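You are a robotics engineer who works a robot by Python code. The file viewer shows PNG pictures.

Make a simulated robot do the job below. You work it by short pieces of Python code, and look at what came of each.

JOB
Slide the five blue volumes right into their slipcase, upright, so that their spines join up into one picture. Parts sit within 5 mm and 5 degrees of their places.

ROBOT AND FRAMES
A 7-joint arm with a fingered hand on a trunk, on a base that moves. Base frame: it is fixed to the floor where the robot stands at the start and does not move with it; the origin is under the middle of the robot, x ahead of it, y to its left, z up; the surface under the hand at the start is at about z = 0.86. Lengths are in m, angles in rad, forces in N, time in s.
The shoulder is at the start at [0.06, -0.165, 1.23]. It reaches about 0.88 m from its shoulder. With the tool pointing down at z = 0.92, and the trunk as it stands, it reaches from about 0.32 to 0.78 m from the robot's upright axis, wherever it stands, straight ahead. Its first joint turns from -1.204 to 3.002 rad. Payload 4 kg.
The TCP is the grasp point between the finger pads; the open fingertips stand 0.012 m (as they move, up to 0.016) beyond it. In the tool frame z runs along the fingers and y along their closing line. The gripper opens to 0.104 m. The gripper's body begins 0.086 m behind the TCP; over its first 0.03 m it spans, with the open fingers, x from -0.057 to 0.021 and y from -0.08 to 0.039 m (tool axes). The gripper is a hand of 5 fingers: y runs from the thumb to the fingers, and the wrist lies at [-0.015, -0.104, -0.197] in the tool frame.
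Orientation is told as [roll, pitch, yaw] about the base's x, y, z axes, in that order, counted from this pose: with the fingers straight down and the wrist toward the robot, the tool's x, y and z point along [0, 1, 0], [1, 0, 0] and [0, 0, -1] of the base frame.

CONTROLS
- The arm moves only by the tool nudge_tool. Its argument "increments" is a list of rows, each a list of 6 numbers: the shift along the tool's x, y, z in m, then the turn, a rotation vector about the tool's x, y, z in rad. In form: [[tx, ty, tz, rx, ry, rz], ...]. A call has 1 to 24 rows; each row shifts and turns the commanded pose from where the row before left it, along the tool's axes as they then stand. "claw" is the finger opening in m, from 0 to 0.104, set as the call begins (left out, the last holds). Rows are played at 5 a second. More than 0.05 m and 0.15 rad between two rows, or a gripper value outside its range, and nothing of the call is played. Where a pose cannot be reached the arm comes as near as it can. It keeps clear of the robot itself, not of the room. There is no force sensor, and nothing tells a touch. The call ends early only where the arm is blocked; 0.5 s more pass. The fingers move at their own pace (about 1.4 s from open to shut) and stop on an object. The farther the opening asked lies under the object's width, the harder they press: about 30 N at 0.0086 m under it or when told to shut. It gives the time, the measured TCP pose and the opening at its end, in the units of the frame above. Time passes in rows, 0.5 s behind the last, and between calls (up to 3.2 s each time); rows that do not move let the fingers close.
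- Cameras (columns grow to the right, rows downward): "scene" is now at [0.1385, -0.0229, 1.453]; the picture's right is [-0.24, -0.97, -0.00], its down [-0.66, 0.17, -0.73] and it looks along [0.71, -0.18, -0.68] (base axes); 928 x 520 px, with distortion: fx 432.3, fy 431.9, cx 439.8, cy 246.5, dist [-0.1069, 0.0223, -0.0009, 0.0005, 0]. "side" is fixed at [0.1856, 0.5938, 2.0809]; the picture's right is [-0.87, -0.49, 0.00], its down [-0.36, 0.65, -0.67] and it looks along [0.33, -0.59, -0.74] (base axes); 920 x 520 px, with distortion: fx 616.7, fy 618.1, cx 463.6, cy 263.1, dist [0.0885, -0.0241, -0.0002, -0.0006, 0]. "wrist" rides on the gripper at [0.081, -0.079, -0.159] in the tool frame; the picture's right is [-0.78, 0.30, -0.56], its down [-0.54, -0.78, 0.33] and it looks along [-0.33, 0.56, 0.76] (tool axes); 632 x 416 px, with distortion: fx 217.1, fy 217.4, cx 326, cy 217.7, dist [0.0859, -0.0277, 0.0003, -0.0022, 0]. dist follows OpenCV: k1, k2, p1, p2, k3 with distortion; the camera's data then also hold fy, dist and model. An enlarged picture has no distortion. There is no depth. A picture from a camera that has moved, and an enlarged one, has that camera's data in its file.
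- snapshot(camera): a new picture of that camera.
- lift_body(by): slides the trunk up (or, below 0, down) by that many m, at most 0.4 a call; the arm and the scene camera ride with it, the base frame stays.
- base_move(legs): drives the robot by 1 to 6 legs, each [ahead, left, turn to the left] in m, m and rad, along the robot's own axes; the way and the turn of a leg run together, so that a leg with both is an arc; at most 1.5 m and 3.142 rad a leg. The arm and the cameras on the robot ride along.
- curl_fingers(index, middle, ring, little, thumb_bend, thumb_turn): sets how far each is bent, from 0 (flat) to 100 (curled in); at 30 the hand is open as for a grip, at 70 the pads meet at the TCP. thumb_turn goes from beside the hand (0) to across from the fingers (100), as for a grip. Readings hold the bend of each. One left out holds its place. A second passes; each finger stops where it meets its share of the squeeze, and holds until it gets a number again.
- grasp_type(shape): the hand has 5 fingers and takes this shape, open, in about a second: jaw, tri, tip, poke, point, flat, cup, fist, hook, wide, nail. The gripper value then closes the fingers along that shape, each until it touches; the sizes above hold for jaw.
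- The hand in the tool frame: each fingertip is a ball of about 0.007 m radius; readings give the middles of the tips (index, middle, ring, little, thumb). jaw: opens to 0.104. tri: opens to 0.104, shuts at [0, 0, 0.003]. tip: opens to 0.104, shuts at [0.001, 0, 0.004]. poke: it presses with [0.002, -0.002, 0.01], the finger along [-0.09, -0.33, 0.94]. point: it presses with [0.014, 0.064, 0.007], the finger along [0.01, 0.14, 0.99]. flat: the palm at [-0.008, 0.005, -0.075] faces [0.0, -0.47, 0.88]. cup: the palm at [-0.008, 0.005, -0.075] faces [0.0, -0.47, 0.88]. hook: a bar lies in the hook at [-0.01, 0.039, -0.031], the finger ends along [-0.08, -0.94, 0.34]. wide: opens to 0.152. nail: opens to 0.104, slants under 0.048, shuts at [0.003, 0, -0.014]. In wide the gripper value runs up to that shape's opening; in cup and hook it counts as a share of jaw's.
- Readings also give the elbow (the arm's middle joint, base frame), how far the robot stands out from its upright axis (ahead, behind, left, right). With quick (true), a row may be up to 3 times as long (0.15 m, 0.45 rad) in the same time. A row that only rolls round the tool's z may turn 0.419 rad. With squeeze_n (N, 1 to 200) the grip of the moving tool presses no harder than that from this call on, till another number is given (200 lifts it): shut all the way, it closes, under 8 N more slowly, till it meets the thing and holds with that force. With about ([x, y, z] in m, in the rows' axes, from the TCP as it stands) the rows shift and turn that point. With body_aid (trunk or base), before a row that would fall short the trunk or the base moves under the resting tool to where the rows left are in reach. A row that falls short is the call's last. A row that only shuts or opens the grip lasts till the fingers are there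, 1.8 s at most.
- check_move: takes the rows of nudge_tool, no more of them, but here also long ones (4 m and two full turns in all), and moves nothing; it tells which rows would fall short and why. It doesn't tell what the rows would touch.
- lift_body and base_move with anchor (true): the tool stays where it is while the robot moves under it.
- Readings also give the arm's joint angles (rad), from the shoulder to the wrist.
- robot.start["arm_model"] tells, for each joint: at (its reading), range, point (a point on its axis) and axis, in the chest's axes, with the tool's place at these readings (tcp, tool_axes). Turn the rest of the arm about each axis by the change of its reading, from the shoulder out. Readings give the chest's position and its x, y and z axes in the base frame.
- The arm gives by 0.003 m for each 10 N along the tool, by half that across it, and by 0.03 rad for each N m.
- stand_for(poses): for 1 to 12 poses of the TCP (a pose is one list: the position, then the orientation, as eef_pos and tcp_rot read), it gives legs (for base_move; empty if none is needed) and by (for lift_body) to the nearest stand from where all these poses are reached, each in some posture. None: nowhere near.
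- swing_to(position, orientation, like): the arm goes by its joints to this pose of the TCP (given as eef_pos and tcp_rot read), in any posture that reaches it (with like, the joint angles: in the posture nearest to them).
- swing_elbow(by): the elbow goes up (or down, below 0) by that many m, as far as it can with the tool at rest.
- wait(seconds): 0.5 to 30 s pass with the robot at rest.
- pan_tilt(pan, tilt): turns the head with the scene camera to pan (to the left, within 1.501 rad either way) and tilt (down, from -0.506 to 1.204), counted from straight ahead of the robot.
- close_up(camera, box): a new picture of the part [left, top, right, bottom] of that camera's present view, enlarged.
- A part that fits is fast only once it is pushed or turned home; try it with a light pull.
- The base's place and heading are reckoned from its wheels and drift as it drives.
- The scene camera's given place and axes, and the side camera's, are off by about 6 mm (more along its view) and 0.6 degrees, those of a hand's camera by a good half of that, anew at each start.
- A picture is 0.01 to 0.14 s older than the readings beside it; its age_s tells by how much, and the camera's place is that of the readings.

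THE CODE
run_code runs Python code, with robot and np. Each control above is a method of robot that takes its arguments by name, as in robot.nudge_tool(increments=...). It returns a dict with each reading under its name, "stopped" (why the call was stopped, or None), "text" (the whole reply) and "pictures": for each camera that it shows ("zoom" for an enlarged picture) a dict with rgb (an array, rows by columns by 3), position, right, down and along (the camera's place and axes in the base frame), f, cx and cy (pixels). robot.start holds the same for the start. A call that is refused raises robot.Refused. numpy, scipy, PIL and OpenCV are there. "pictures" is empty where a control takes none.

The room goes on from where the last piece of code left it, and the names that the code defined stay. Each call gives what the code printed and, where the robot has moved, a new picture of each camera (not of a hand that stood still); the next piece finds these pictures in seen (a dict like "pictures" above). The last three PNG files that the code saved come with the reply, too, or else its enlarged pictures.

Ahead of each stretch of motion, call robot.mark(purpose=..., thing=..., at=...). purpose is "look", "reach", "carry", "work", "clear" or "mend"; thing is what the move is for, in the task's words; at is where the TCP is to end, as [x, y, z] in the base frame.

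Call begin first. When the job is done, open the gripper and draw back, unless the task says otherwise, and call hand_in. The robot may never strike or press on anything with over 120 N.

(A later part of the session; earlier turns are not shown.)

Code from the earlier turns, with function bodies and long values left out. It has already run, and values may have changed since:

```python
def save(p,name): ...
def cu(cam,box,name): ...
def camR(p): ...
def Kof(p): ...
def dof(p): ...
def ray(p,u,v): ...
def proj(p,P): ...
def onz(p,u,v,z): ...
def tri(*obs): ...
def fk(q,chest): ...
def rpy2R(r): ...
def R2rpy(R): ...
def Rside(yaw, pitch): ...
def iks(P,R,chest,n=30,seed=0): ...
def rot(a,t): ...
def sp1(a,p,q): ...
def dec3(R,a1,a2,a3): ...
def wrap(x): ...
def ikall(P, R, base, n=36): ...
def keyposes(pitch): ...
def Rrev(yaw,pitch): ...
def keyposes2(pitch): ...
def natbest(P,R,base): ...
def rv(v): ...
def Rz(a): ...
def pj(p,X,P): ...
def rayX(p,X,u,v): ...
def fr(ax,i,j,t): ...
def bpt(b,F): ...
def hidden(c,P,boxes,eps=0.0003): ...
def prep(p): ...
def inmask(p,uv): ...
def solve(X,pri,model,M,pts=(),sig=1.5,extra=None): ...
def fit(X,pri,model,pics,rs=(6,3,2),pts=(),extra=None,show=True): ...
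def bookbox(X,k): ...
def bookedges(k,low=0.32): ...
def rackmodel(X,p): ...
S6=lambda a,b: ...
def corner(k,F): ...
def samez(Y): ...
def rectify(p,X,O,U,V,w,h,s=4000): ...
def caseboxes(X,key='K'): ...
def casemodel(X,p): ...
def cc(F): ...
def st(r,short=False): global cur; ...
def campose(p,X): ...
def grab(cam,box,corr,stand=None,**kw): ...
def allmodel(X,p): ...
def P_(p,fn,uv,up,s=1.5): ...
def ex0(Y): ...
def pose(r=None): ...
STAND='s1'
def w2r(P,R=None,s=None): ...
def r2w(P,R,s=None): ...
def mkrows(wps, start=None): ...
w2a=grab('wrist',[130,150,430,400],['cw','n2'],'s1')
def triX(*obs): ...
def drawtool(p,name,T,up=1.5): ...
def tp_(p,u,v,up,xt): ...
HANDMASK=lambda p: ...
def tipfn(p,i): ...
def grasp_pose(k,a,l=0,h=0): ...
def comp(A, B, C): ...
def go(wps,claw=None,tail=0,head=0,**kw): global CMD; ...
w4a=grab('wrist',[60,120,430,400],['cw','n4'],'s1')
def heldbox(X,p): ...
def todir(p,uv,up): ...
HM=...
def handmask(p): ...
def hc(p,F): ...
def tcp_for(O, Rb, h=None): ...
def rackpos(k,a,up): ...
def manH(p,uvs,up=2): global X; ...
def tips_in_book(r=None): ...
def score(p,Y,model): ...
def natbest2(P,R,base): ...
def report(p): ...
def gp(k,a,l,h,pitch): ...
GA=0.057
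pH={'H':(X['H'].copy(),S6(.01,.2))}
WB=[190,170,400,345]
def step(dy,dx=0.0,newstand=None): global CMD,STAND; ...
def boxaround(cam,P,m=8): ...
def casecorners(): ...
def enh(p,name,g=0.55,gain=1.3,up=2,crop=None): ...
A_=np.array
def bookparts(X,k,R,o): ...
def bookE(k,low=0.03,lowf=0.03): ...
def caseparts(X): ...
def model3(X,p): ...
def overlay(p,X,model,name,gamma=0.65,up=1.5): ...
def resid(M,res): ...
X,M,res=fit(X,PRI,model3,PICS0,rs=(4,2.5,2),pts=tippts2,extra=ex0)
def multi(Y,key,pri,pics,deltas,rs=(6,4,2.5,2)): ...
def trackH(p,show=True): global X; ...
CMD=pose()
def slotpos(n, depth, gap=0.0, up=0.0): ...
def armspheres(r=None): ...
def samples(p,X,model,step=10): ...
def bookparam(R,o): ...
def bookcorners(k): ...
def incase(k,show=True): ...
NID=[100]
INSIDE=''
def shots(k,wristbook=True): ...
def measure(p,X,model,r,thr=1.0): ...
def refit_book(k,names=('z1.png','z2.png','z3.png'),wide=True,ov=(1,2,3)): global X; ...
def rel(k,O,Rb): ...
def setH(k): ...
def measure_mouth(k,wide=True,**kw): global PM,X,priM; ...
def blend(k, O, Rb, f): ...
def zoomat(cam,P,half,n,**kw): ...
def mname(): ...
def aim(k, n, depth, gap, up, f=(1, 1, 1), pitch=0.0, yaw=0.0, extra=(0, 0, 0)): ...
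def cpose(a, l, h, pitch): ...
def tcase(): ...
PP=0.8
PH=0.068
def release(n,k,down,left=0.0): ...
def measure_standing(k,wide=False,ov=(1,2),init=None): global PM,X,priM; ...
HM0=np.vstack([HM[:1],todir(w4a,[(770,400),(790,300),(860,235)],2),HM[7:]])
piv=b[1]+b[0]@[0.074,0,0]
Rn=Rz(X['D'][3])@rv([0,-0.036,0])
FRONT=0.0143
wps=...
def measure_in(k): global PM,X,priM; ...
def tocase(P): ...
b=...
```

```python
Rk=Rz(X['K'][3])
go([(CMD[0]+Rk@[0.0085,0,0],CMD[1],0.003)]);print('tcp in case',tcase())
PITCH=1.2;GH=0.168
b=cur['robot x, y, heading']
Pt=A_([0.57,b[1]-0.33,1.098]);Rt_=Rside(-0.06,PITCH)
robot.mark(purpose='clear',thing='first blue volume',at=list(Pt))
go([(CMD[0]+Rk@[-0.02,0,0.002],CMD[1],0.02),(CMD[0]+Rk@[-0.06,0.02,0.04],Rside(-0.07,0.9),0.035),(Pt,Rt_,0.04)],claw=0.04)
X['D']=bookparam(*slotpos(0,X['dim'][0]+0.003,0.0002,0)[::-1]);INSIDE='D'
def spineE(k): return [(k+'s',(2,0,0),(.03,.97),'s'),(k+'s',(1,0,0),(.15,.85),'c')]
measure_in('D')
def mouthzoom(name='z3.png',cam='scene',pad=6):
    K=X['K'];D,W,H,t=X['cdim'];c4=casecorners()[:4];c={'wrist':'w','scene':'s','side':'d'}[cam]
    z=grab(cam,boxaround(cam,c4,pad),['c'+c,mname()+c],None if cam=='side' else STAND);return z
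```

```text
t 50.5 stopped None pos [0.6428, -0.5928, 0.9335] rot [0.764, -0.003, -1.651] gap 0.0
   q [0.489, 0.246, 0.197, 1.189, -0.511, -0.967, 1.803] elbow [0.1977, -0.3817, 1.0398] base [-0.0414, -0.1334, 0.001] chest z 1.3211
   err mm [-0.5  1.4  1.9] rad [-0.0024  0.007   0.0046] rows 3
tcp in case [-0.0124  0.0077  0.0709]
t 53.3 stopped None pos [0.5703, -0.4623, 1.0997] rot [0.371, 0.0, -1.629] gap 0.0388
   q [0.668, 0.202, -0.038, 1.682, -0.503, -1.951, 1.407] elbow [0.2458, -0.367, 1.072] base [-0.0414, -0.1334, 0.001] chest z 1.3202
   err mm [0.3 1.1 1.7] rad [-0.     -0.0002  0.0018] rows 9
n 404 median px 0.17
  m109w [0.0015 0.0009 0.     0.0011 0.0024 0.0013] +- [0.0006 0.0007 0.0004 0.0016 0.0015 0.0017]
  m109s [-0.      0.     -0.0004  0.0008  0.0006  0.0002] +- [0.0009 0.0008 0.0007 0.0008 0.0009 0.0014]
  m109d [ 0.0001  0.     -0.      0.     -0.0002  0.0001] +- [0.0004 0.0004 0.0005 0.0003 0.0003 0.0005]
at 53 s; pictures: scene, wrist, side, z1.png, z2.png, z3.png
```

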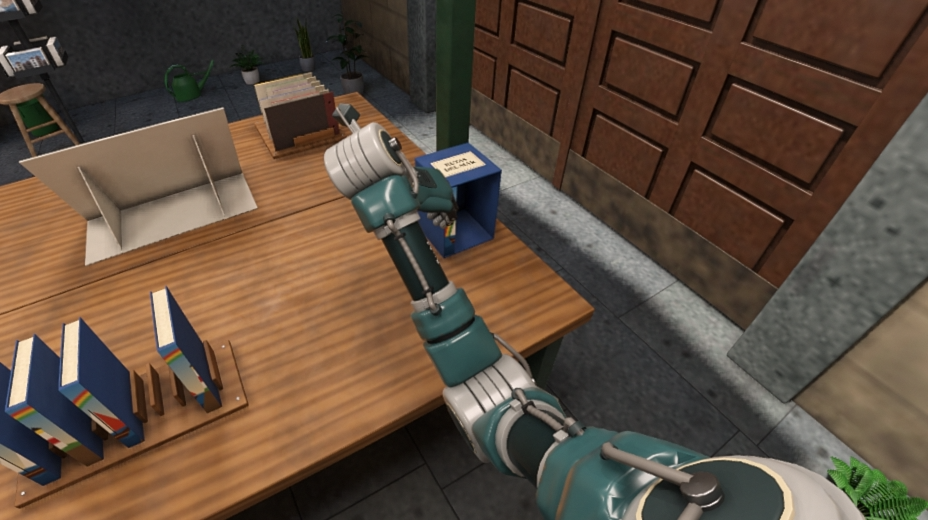

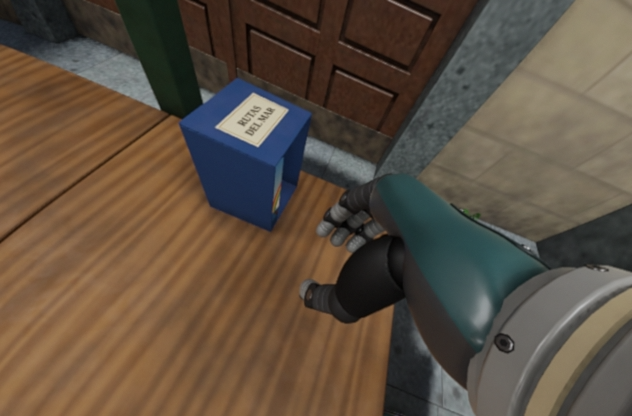

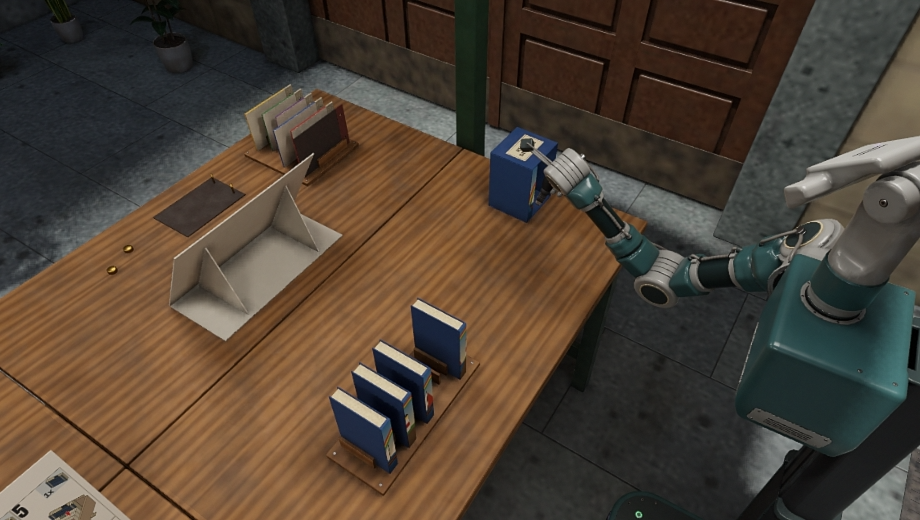

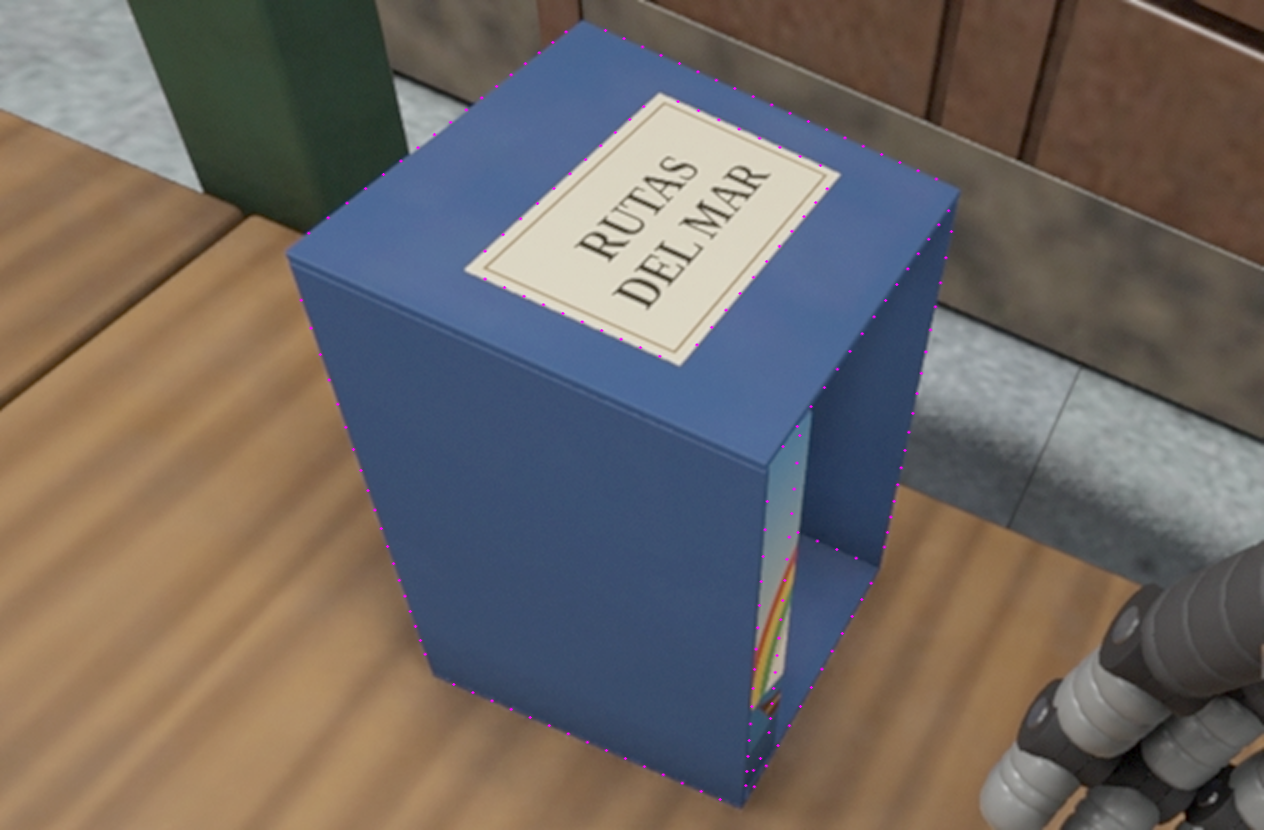

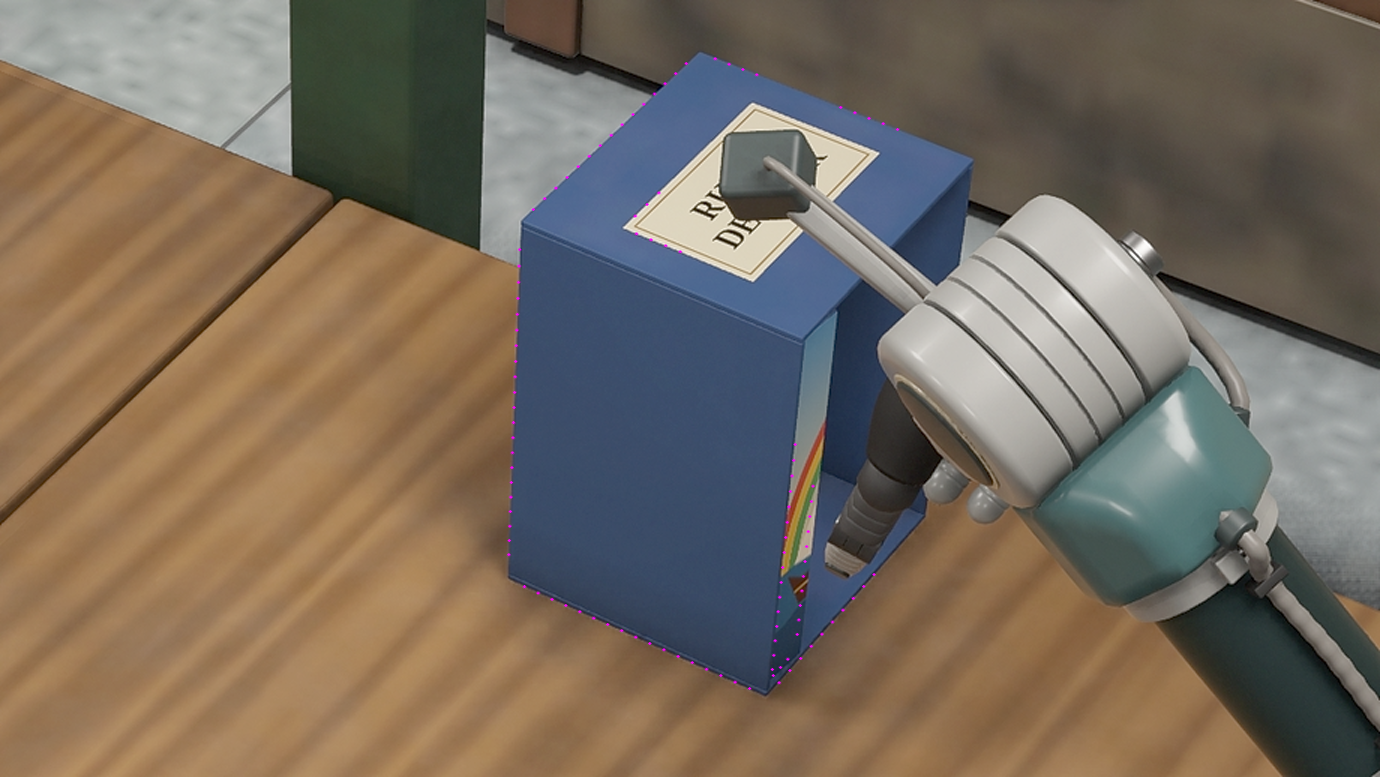

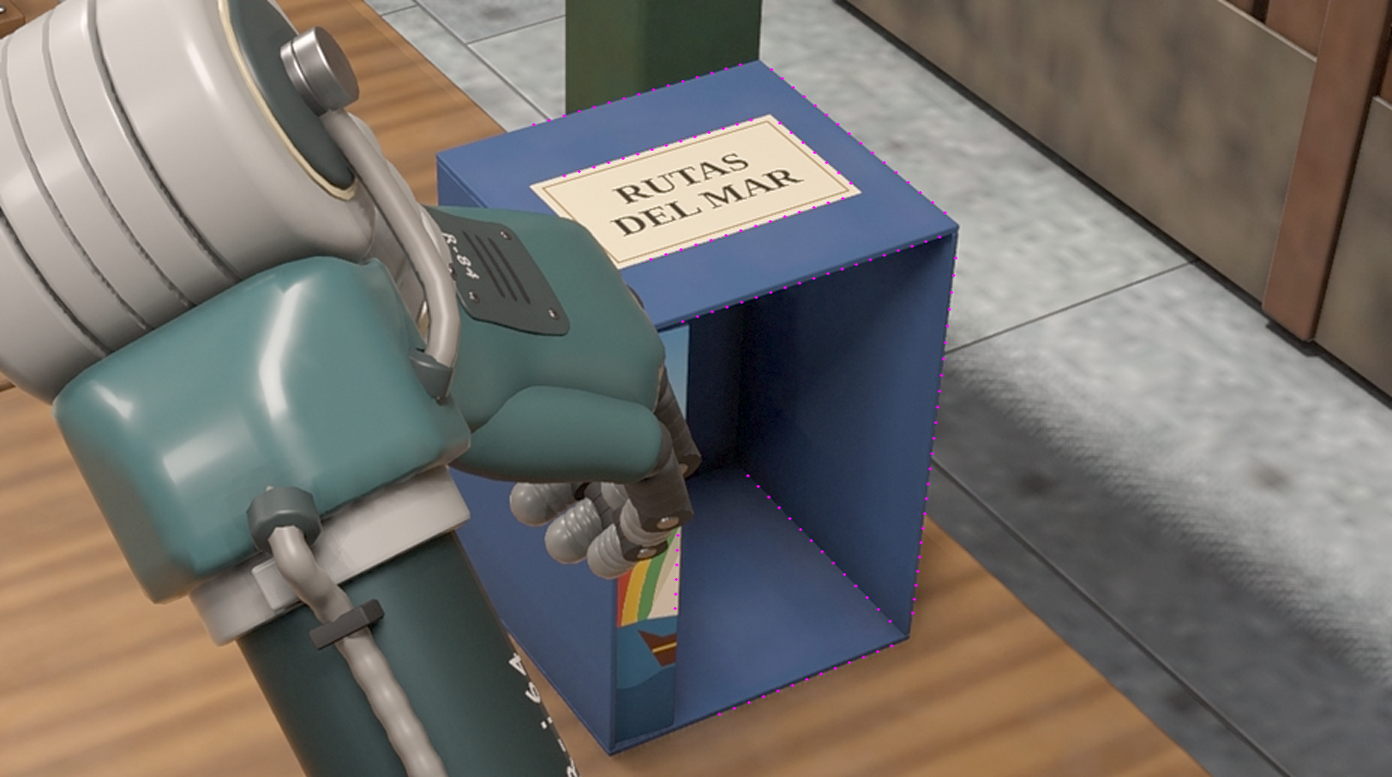

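```python
def spinemodel(X,p):
    B,E=model3(X,dict(p,books='',occ=''.join(sorted(set(p.get('occ','')+p['books'])))))
    return B,E+[(p['books']+'s',(2,0,0),(.03,.97),'s')]
def fit_spine(k,pics,rs=(7,4,2.5)):
    global X
    X,M,res=fit(X,{**priM,k:(X[k].copy(),A_([.004,.002,1e-5,1e-4,.005,1e-4]))},spinemodel,pics,rs=rs,show=False)
    Q=incase(k,False);D,W,H,t=X['cdim']
    print(k,'recess mm %.1f'%Q[0,0,:,0].mean(),'right face from left wall bot/top',((W/2-t)*1e3-Q[0,0,:,1]).round(1),[(len(r),np.median(r).round(2)) for m,r in zip(M,res) if m[1]==k+'s'])
fit_spine('D',PM)
robot.mark(purpose='reach',thing='second blue volume',at=list(gp('A',GA,0,GH,PITCH)[0]))
step(0.675,newstand='s3');CMD=pose()
def locate_rack(k,books):
    global X,PR
    NID[0]+=1;n=mname();X[n+'w']=np.zeros(6);X[n+'s']=np.zeros(6)
    sph=armspheres();C=np.vstack([bookcorners(j) for j in books])
    PR=[grab('wrist',boxaround('wrist',bookcorners(k),25),['cw',n+'w'],STAND,books=books),grab('scene',boxaround('scene',C,10),['cs',n+'s'],STAND,books=books,spheres=sph)]
    PR[0]['masks']=[(HM1*PR[0]['f']+[PR[0]['cx'],PR[0]['cy']]).tolist()]
    pri={STAND:(X[STAND].copy(),A_([.008,.008,.008]))}
    D=[A_([a,b_,0]) for a in (-.006,0,.006) for b_ in (-.01,-.005,0,.005,.01)]
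    X=multi(X,STAND,pri,PR,D,rs=(8,4,2.5))
    pri.update({n+'w':(np.zeros(6),S6(.0007,.002)),n+'s':(np.zeros(6),S6(.0007,.002))})
    X,M,res=fit(X,pri,model3,PR,rs=(3,2))
    overlay(PR[0],X,model3,'z1.png',up=2);overlay(PR[1],X,model3,'z2.png')
HM1=todir(w2a,[(670,500),(690,445),(760,450),(800,440),(780,330),(738,270),(790,180),(850,118),(990,70),(1060,70),(1700,400),(1700,1400),(1200,830),(1060,600),(1035,520),(880,602),(800,590),(690,555)],2)
locate_rack('A','ABCE')
```

```text
D recess mm 0.2 right face from left wall bot/top [25.6 25.7] [(15, np.float64(-0.25)), (11, np.float64(0.21)), (7, np.float64(0.03))]
t 57.5 stopped None pos [0.566, 0.1939, 1.0998] rot [0.372, -0.001, -1.634] gap 0.0388
   q [0.668, 0.202, -0.04, 1.682, -0.503, -1.951, 1.408] elbow [0.2419, 0.2881, 1.0677] base [-0.0438, 0.5264, -0.002] chest z 1.3199
   meas-cmd [-0.6 -0.7  1.8] [-0.0011 -0.0011 -0.0002]
  scores [104, 55, 60, 162, 82, 85, 28, 56, 214, 214, 69, 36, 170, 214, 87]
n 269 median px 0.19
  s3 [ 0.0007  0.0067 -0.0029] +- [0.0009 0.0012 0.0018]
  m110w [ 0.      0.0001  0.0002  0.0003 -0.0004  0.0004] +- [0.0006 0.0006 0.0005 0.0016 0.0017 0.0017]
  m110s [-0.0001 -0.0001 -0.     -0.0007  0.0001 -0.0006] +- [0.0006 0.0006 0.0007 0.0009 0.001  0.0017]
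at 57 s; pictures: scene, wrist, side, z1.png, z2.png
```

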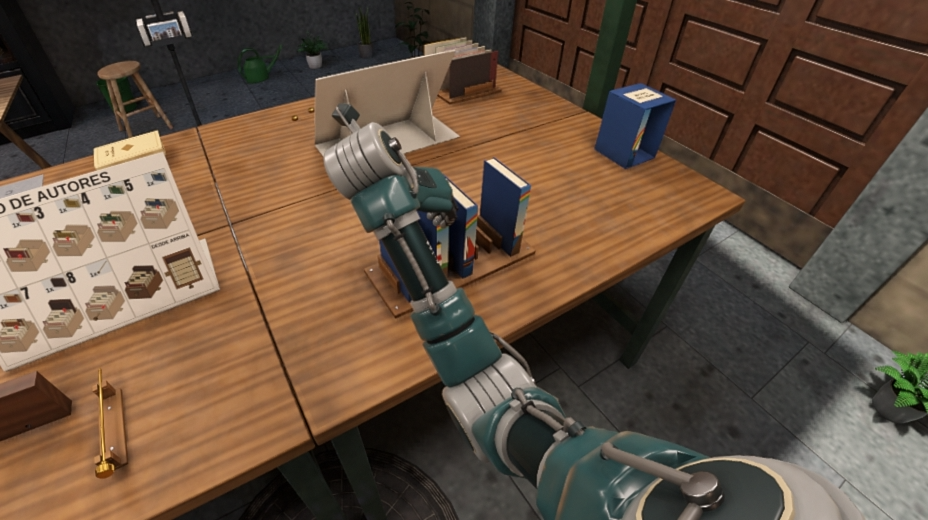

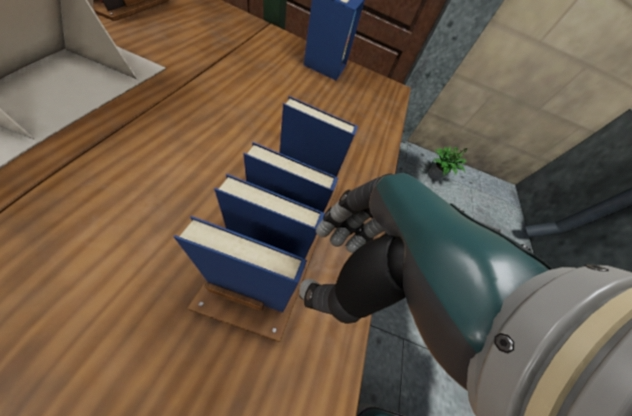

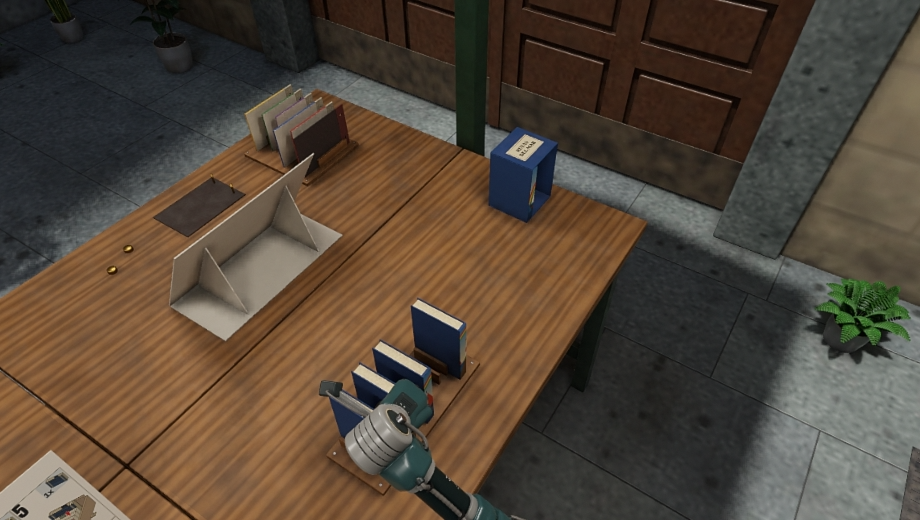

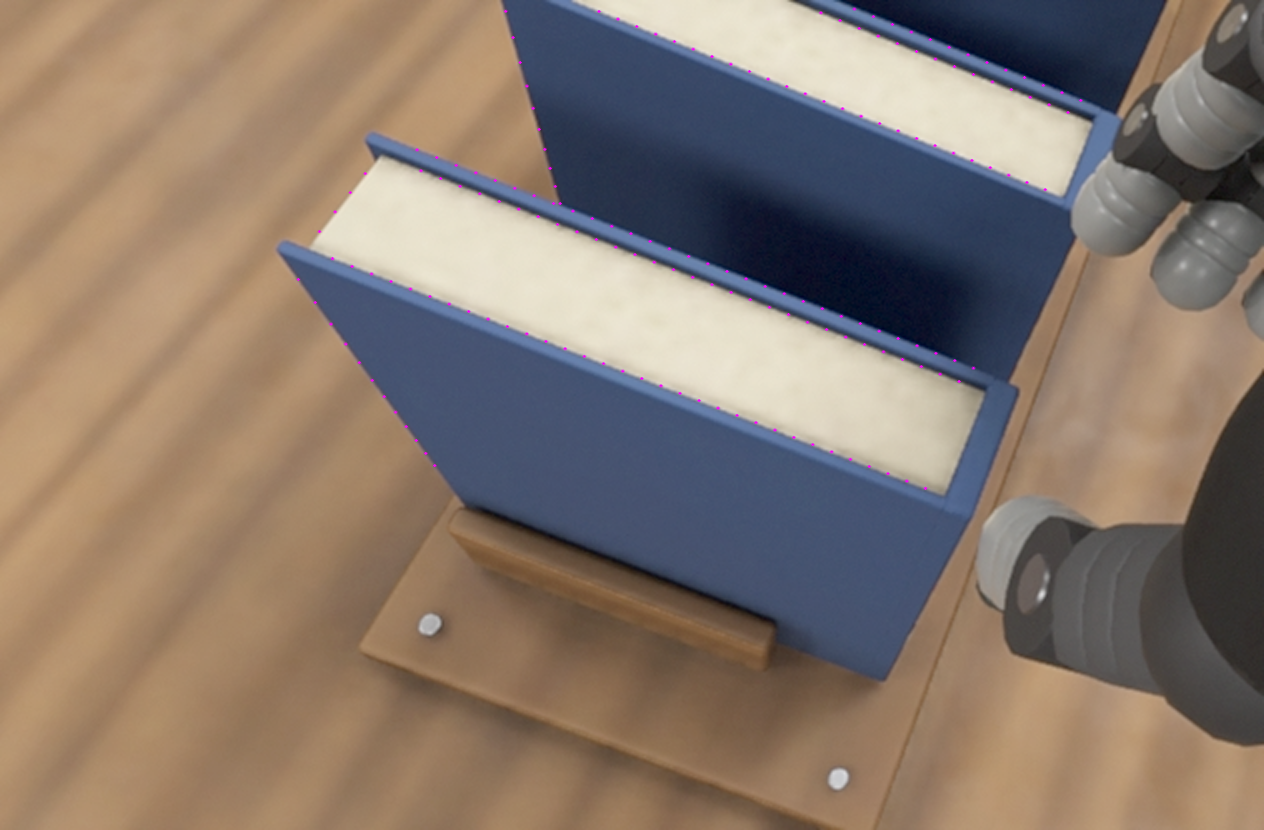

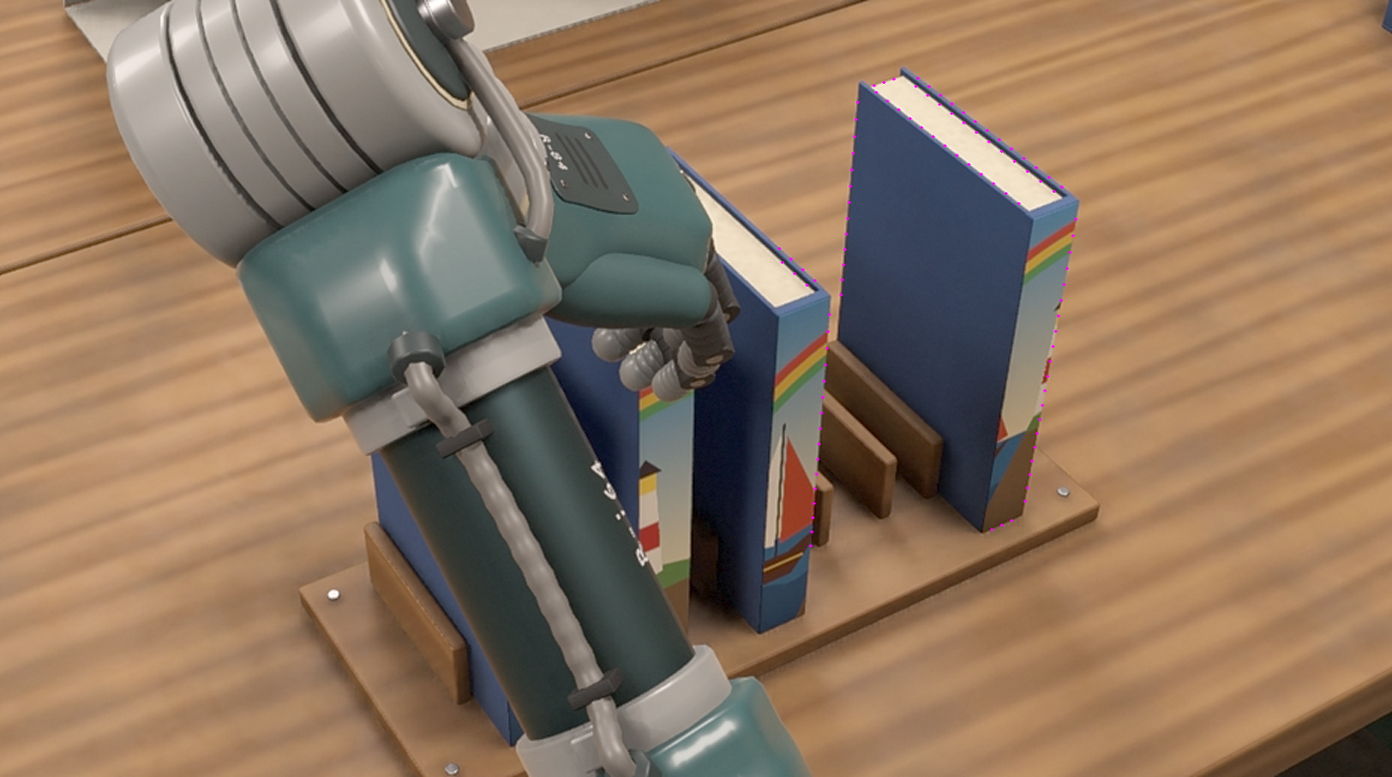

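```python
def pick(k,lat=0.0015,claw=0.038):
    global pH
    go([(*gp(k,GA-0.012,lat,GH+0.036,PITCH),0.025),(*gp(k,GA-0.002,lat,GH+0.014,PITCH),0.013),(*gp(k,GA,lat,GH,PITCH),0.008)],claw=claw)
    go([(*gp(k,GA,-0.001,GH,PITCH),0.008)],claw=0.0,tail=2)
    print(cur['fingertips'],cur['bend'])
    X['H']=A_([GA,-0.003,GH,0,0,0]);pH={'H':(X['H'].copy(),S6(.01,.2))}
pick('A')
wq=handmask(grab('wrist',WB,['cw'],STAND,held=1));trackH(wq);report(wq);overlay(wq,X,model3,'z1.png',up=2)
dq=grab('side',[300,340,440,480],['cd'],books='BC');overlay(dq,X,model3,'z2.png')
```

```text
t 59.8 stopped None pos [0.6325, 0.1913, 1.0412] rot [0.367, 0.001, -1.626] gap 0.0389
   q [0.742, 0.159, -0.042, 1.335, -0.506, -1.707, 1.531] elbow [0.2562, 0.306, 1.0868] base [-0.0438, 0.5266, -0.002] chest z 1.3199
   err mm [-0.5 -0.7  0.9] rad [0.0012 0.0037 0.0012] rows 7
t 60.9 stopped None pos [0.6323, 0.1873, 1.0418] rot [0.367, 0.001, -1.626] gap 0.0219
   q [0.744, 0.161, -0.04, 1.33, -0.506, -1.703, 1.529] elbow [0.2573, 0.3032, 1.086] base [-0.0438, 0.5266, -0.002] chest z 1.3199
   err mm [-0.6 -2.3  1.5] rad [0.0012 0.0037 0.0012] rows 3
[[0.0064, 0.0173, 0.0038], [-0.0121, 0.016, 0.005], [-0.0281, 0.0161, 0.0002], [-0.0428, 0.0158, -0.0126], [-0.0005, -0.0223, 0.0029]] [62.0, 62.0, 63.0, 65.0, 60.0, 100.0]
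  scores [86, 83, 93, 86, 79, 86, 93]
n 100 median px 0.17
  H [ 0.0554 -0.0047  0.1697 -0.0031 -0.0109  0.0015] +- [0.0004 0.0004 0.0009 0.0018 0.0038 0.003 ]
bottom [[0.5789, 0.1866, 0.8717], [0.5804, 0.2125, 0.8716], [0.702, 0.1796, 0.8726], [0.7034, 0.2055, 0.8725]] rpy [-0.0021 -0.0071 -0.0566]
at 61 s; pictures: scene, wrist, side, z1.png, z2.png
```

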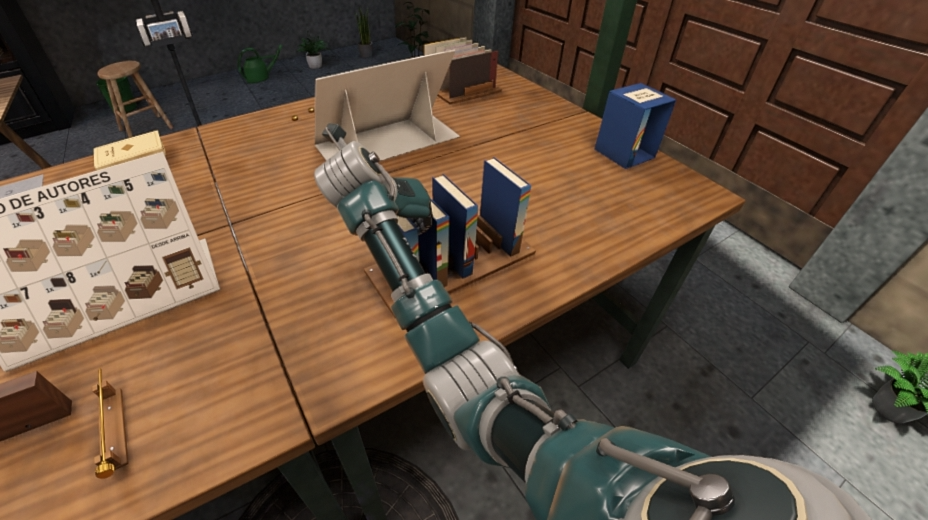

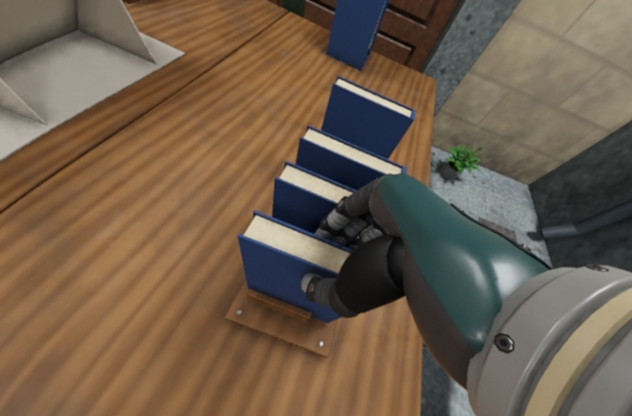

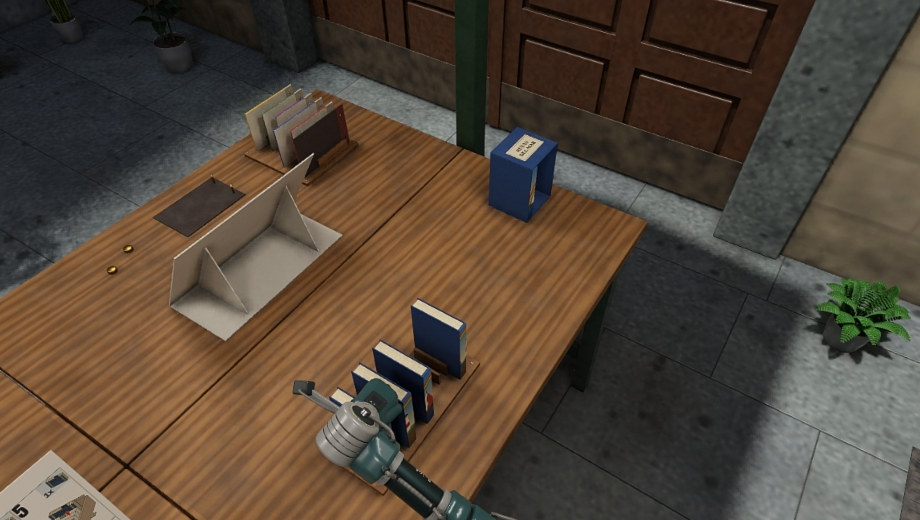

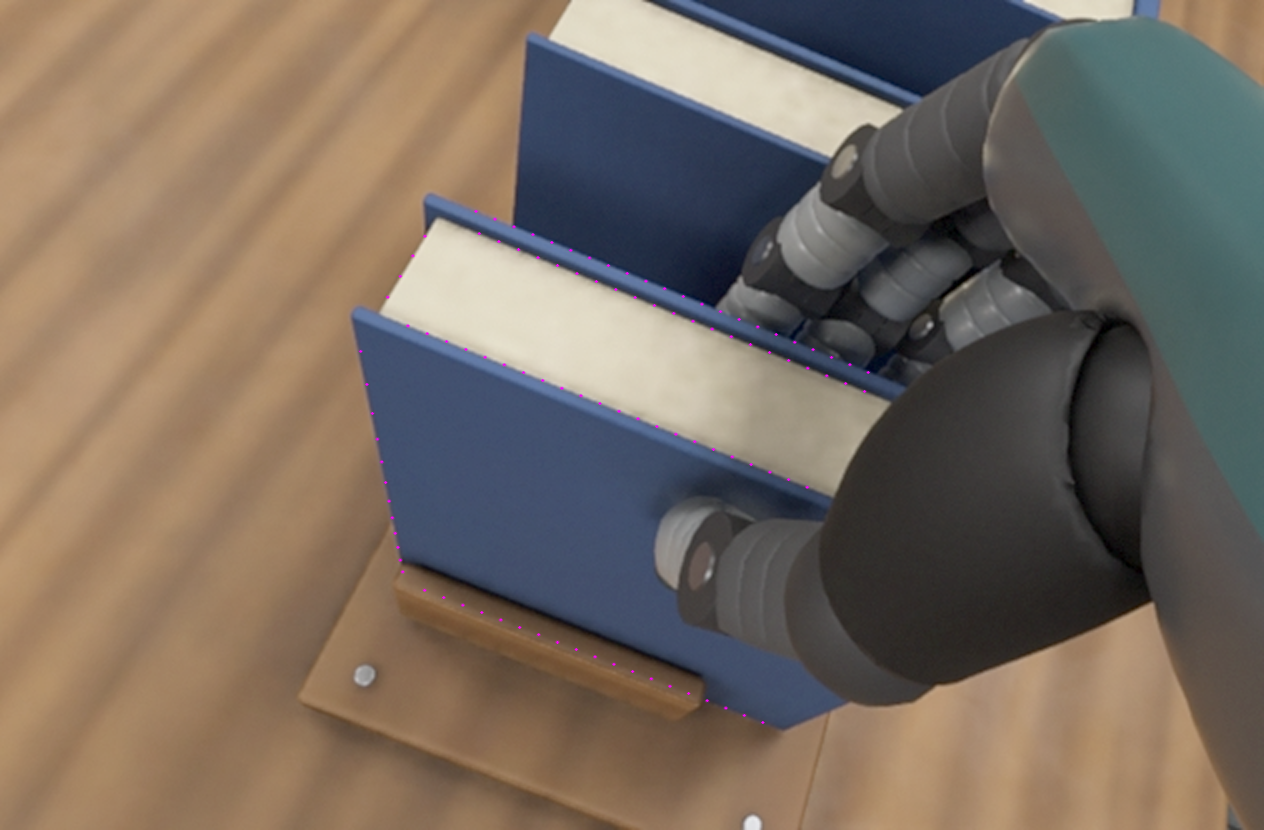

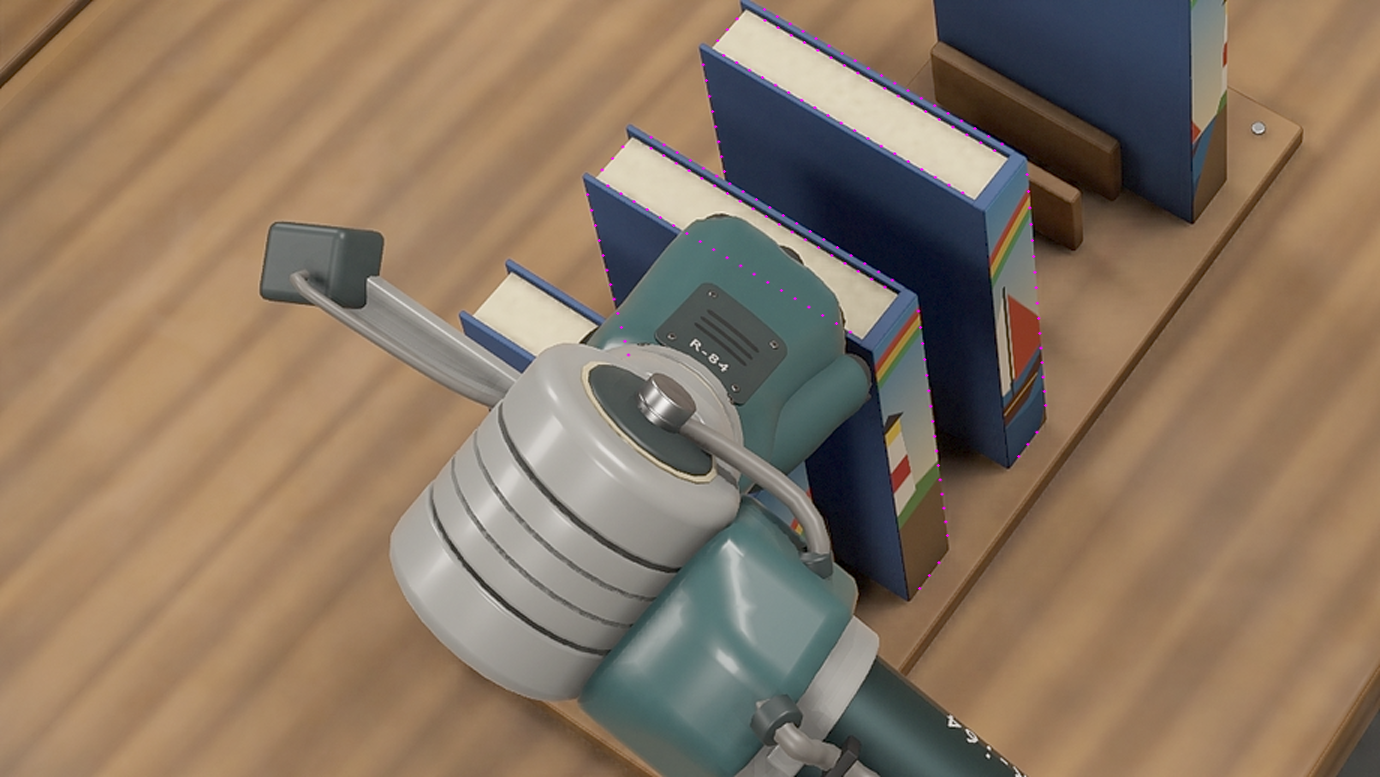

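```python
def pullout(k,back=0.16,head=3):
    P0,R0_=CMD;Rb=Rz(X[k][3])
    go([(P0+Rb@[-0.003,0,0.012],R0_,0.007),(P0+Rb@[-0.025,0,0.026],R0_,0.014),(P0+Rb@[-back+0.012,0,0.028],R0_,0.026),(P0+Rb@[-back,0,0.028],R0_,0.013)],head=head)
    print(cur['fingertips'],cur['bend'])
    wq=handmask(grab('wrist',WB,['cw'],STAND,held=1));trackH(wq);report(wq);overlay(wq,X,model3,'z1.png',up=2)
    print('top fore',bpt(heldbox(X,wq),A_([[1,0,1.]])))
robot.mark(purpose='carry',thing='second blue volume',at=[0.635,-0.63,1.035])
pullout('A')
```

```text
t 64.0 stopped None pos [0.4714, 0.2005, 1.0697] rot [0.367, 0.001, -1.624] gap 0.0155
   q [0.403, 0.187, 0.023, 2.035, -0.538, -2.025, 1.337] elbow [0.1669, 0.2961, 1.0187] base [-0.0438, 0.5266, -0.002] chest z 1.3198
   err mm [-1.8  1.5  1.4] rad [0.0012 0.0037 0.0032] rows 13
[[0.0086, 0.016, 0.003], [-0.0102, 0.0152, 0.0049], [-0.0272, 0.0142, -0.0001], [-0.0409, 0.0139, -0.0117], [0.0021, -0.019, 0.0036]] [63.0, 64.0, 65.0, 67.0, 61.0, 100.0]
  scores [55, 55, 51, 46, 55, 67, 51]
n 81 median px 0.06
  H [ 0.0506  0.0024  0.1806  0.0141  0.0106 -0.0614] +- [0.0005 0.0005 0.0011 0.0022 0.0043 0.0033]
bottom [[0.4183, 0.1995, 0.8897], [0.4213, 0.2252, 0.8901], [0.5407, 0.185, 0.8878], [0.5437, 0.2108, 0.8882]] rpy [ 0.0145  0.0149 -0.1174]
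top fore [[0.5431 0.182  1.0722]]
at 64 s; pictures: scene, wrist, side, z1.png
```

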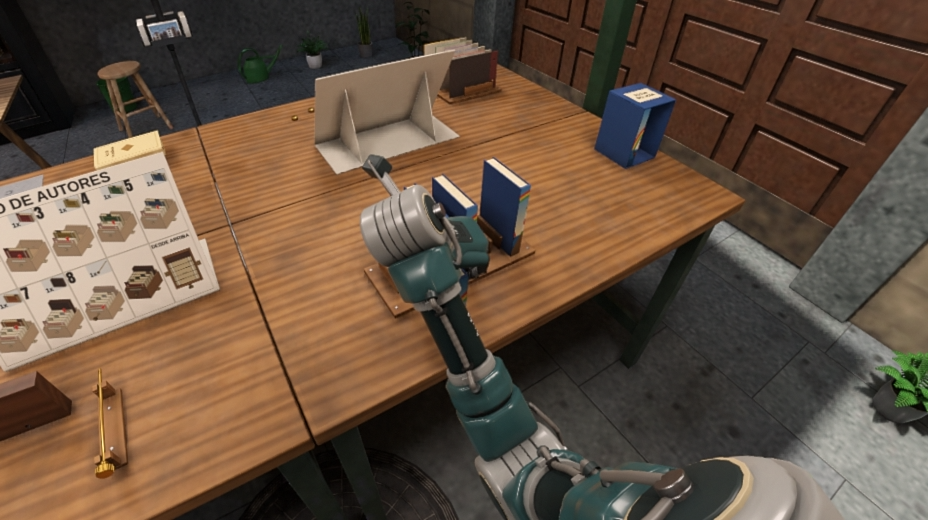

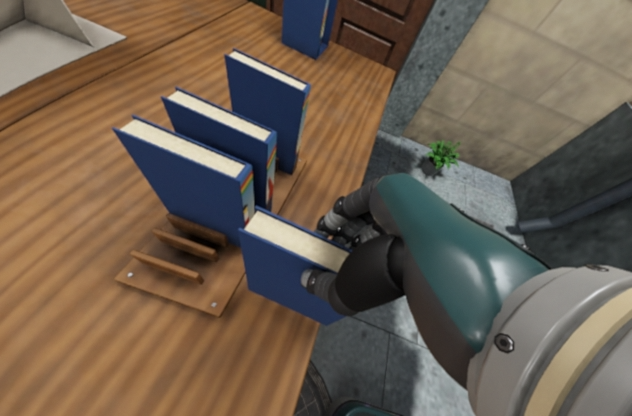

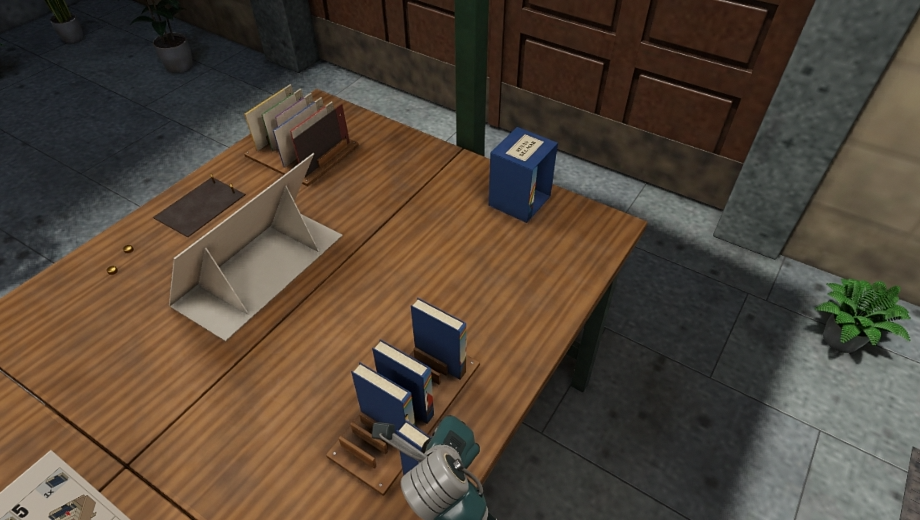

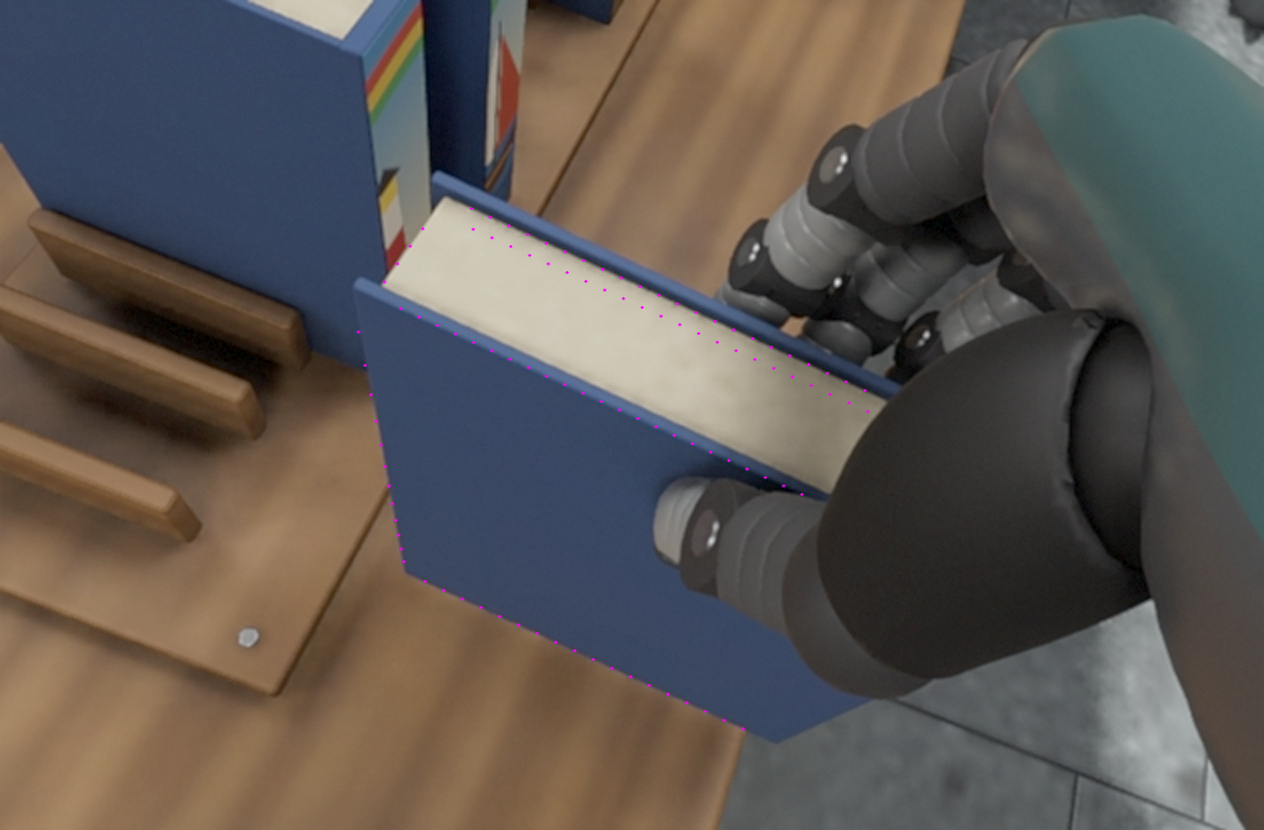

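```python
def trackH(p,show=True):
    global X
    h0=HREF.copy();D=[h0-X['H']+A_([0,l,0,r,0,y]) for l in (0,0.0025) for r in (-.025,0.0,.03) for y in (-.08,-.05,-.02,.01)]+[np.zeros(6)]
    pr={'H':(h0,A_([.001,.002,.0007,.04,.03,.06]))}
    X=multi(X,'H',pr,[p],D,rs=(6,3,2))
    X,M,res=fit(X,{'H':(h0,A_([.003,.003,.002,.1,.1,.1]))},model3,[p],rs=(2,),show=show)
HREF=A_([.0557,-.004,.1695,0,0,0])
step(-0.69,dx=-0.003,newstand='s4');CMD=pose()
print(cur['fingertips'])
def locate_case():
    global X,PC
    NID[0]+=1;n=mname();X[n+'w']=np.zeros(6);X[n+'s']=np.zeros(6)
    sph=armspheres();C=casecorners()
    PC=[handmask(grab('wrist',boxaround('wrist',C,12),['cw',n+'w'],STAND,case=1,occ=INSIDE)),grab('scene',boxaround('scene',C,14),['cs',n+'s'],STAND,case=1,occ=INSIDE,spheres=sph)]
    pri={STAND:(X[STAND].copy(),A_([.01,.01,.008]))}
    D=[A_([a,b_,0]) for a in (-.008,-.004,0,.004,.008) for b_ in (-.014,-.007,0,.007)]
    X=multi(X,STAND,pri,PC,D,rs=(8,4,2.5))
    pri.update({n+'w':(np.zeros(6),S6(.0007,.002)),n+'s':(np.zeros(6),S6(.0007,.002))})
    X,M,res=fit(X,pri,model3,PC,rs=(3,2))
    overlay(PC[0],X,model3,'z2.png',up=2);overlay(PC[1],X,model3,'z3.png')
locate_case()
wq=handmask(grab('wrist',WB,['cw'],STAND,held=1));trackH(wq);report(wq);overlay(wq,X,model3,'z1.png',up=2)
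```

```text
t 69.1 stopped None pos [0.4678, -0.4804, 1.0706] rot [0.367, 0.001, -1.622] gap 0.0138
   q [0.405, 0.187, 0.021, 2.033, -0.539, -2.025, 1.339] elbow [0.1621, -0.3855, 1.0206] base [-0.048, -0.159, 0.002] chest z 1.3203
   meas-cmd [-2.5  4.1  2.3] [0.0012 0.0037 0.0012]
[[0.0091, 0.0153, 0.0042], [-0.0108, 0.0149, 0.0036], [-0.0278, 0.013, 0.0001], [-0.042, 0.0115, -0.0119], [0.0008, -0.0202, 0.0028]]
  scores [48, 76, 65, 83, 140, 201, 205, 85, 124, 205, 205, 136, 134, 205, 205, 137, 205, 205, 205, 119]
n 272 median px 0.15
  s4 [ 0.0008 -0.0027  0.0043] +- [0.0016 0.0018 0.0025]
  m111w [ 0.      0.     -0.      0.0007  0.001   0.0006] +- [0.0006 0.0006 0.0005 0.0012 0.0014 0.0016]
  m111s [ 0.0001 -0.      0.      0.0001 -0.0006 -0.    ] +- [0.0007 0.0006 0.0007 0.0008 0.0011 0.0016]
  scores [78, 54, 55, 46, 78, 48, 48, 44, 67, 67, 34, 28, 95, 95, 41, 33, 95, 95, 41, 28, 95, 82, 39, 41, 73]
n 101 median px 0.14
  H [ 0.057  -0.001   0.1698  0.0258  0.0166 -0.0764] +- [0.0004 0.0004 0.0008 0.0018 0.0038 0.003 ]
bottom [[0.4096, -0.4812, 0.9018], [0.4128, -0.4554, 0.9025], [0.5319, -0.4963, 0.8991], [0.5351, -0.4706, 0.8998]] rpy [ 0.0258  0.0214 -0.123 ]
at 69 s; pictures: scene, wrist, side, z2.png, z3.png, z1.png
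```

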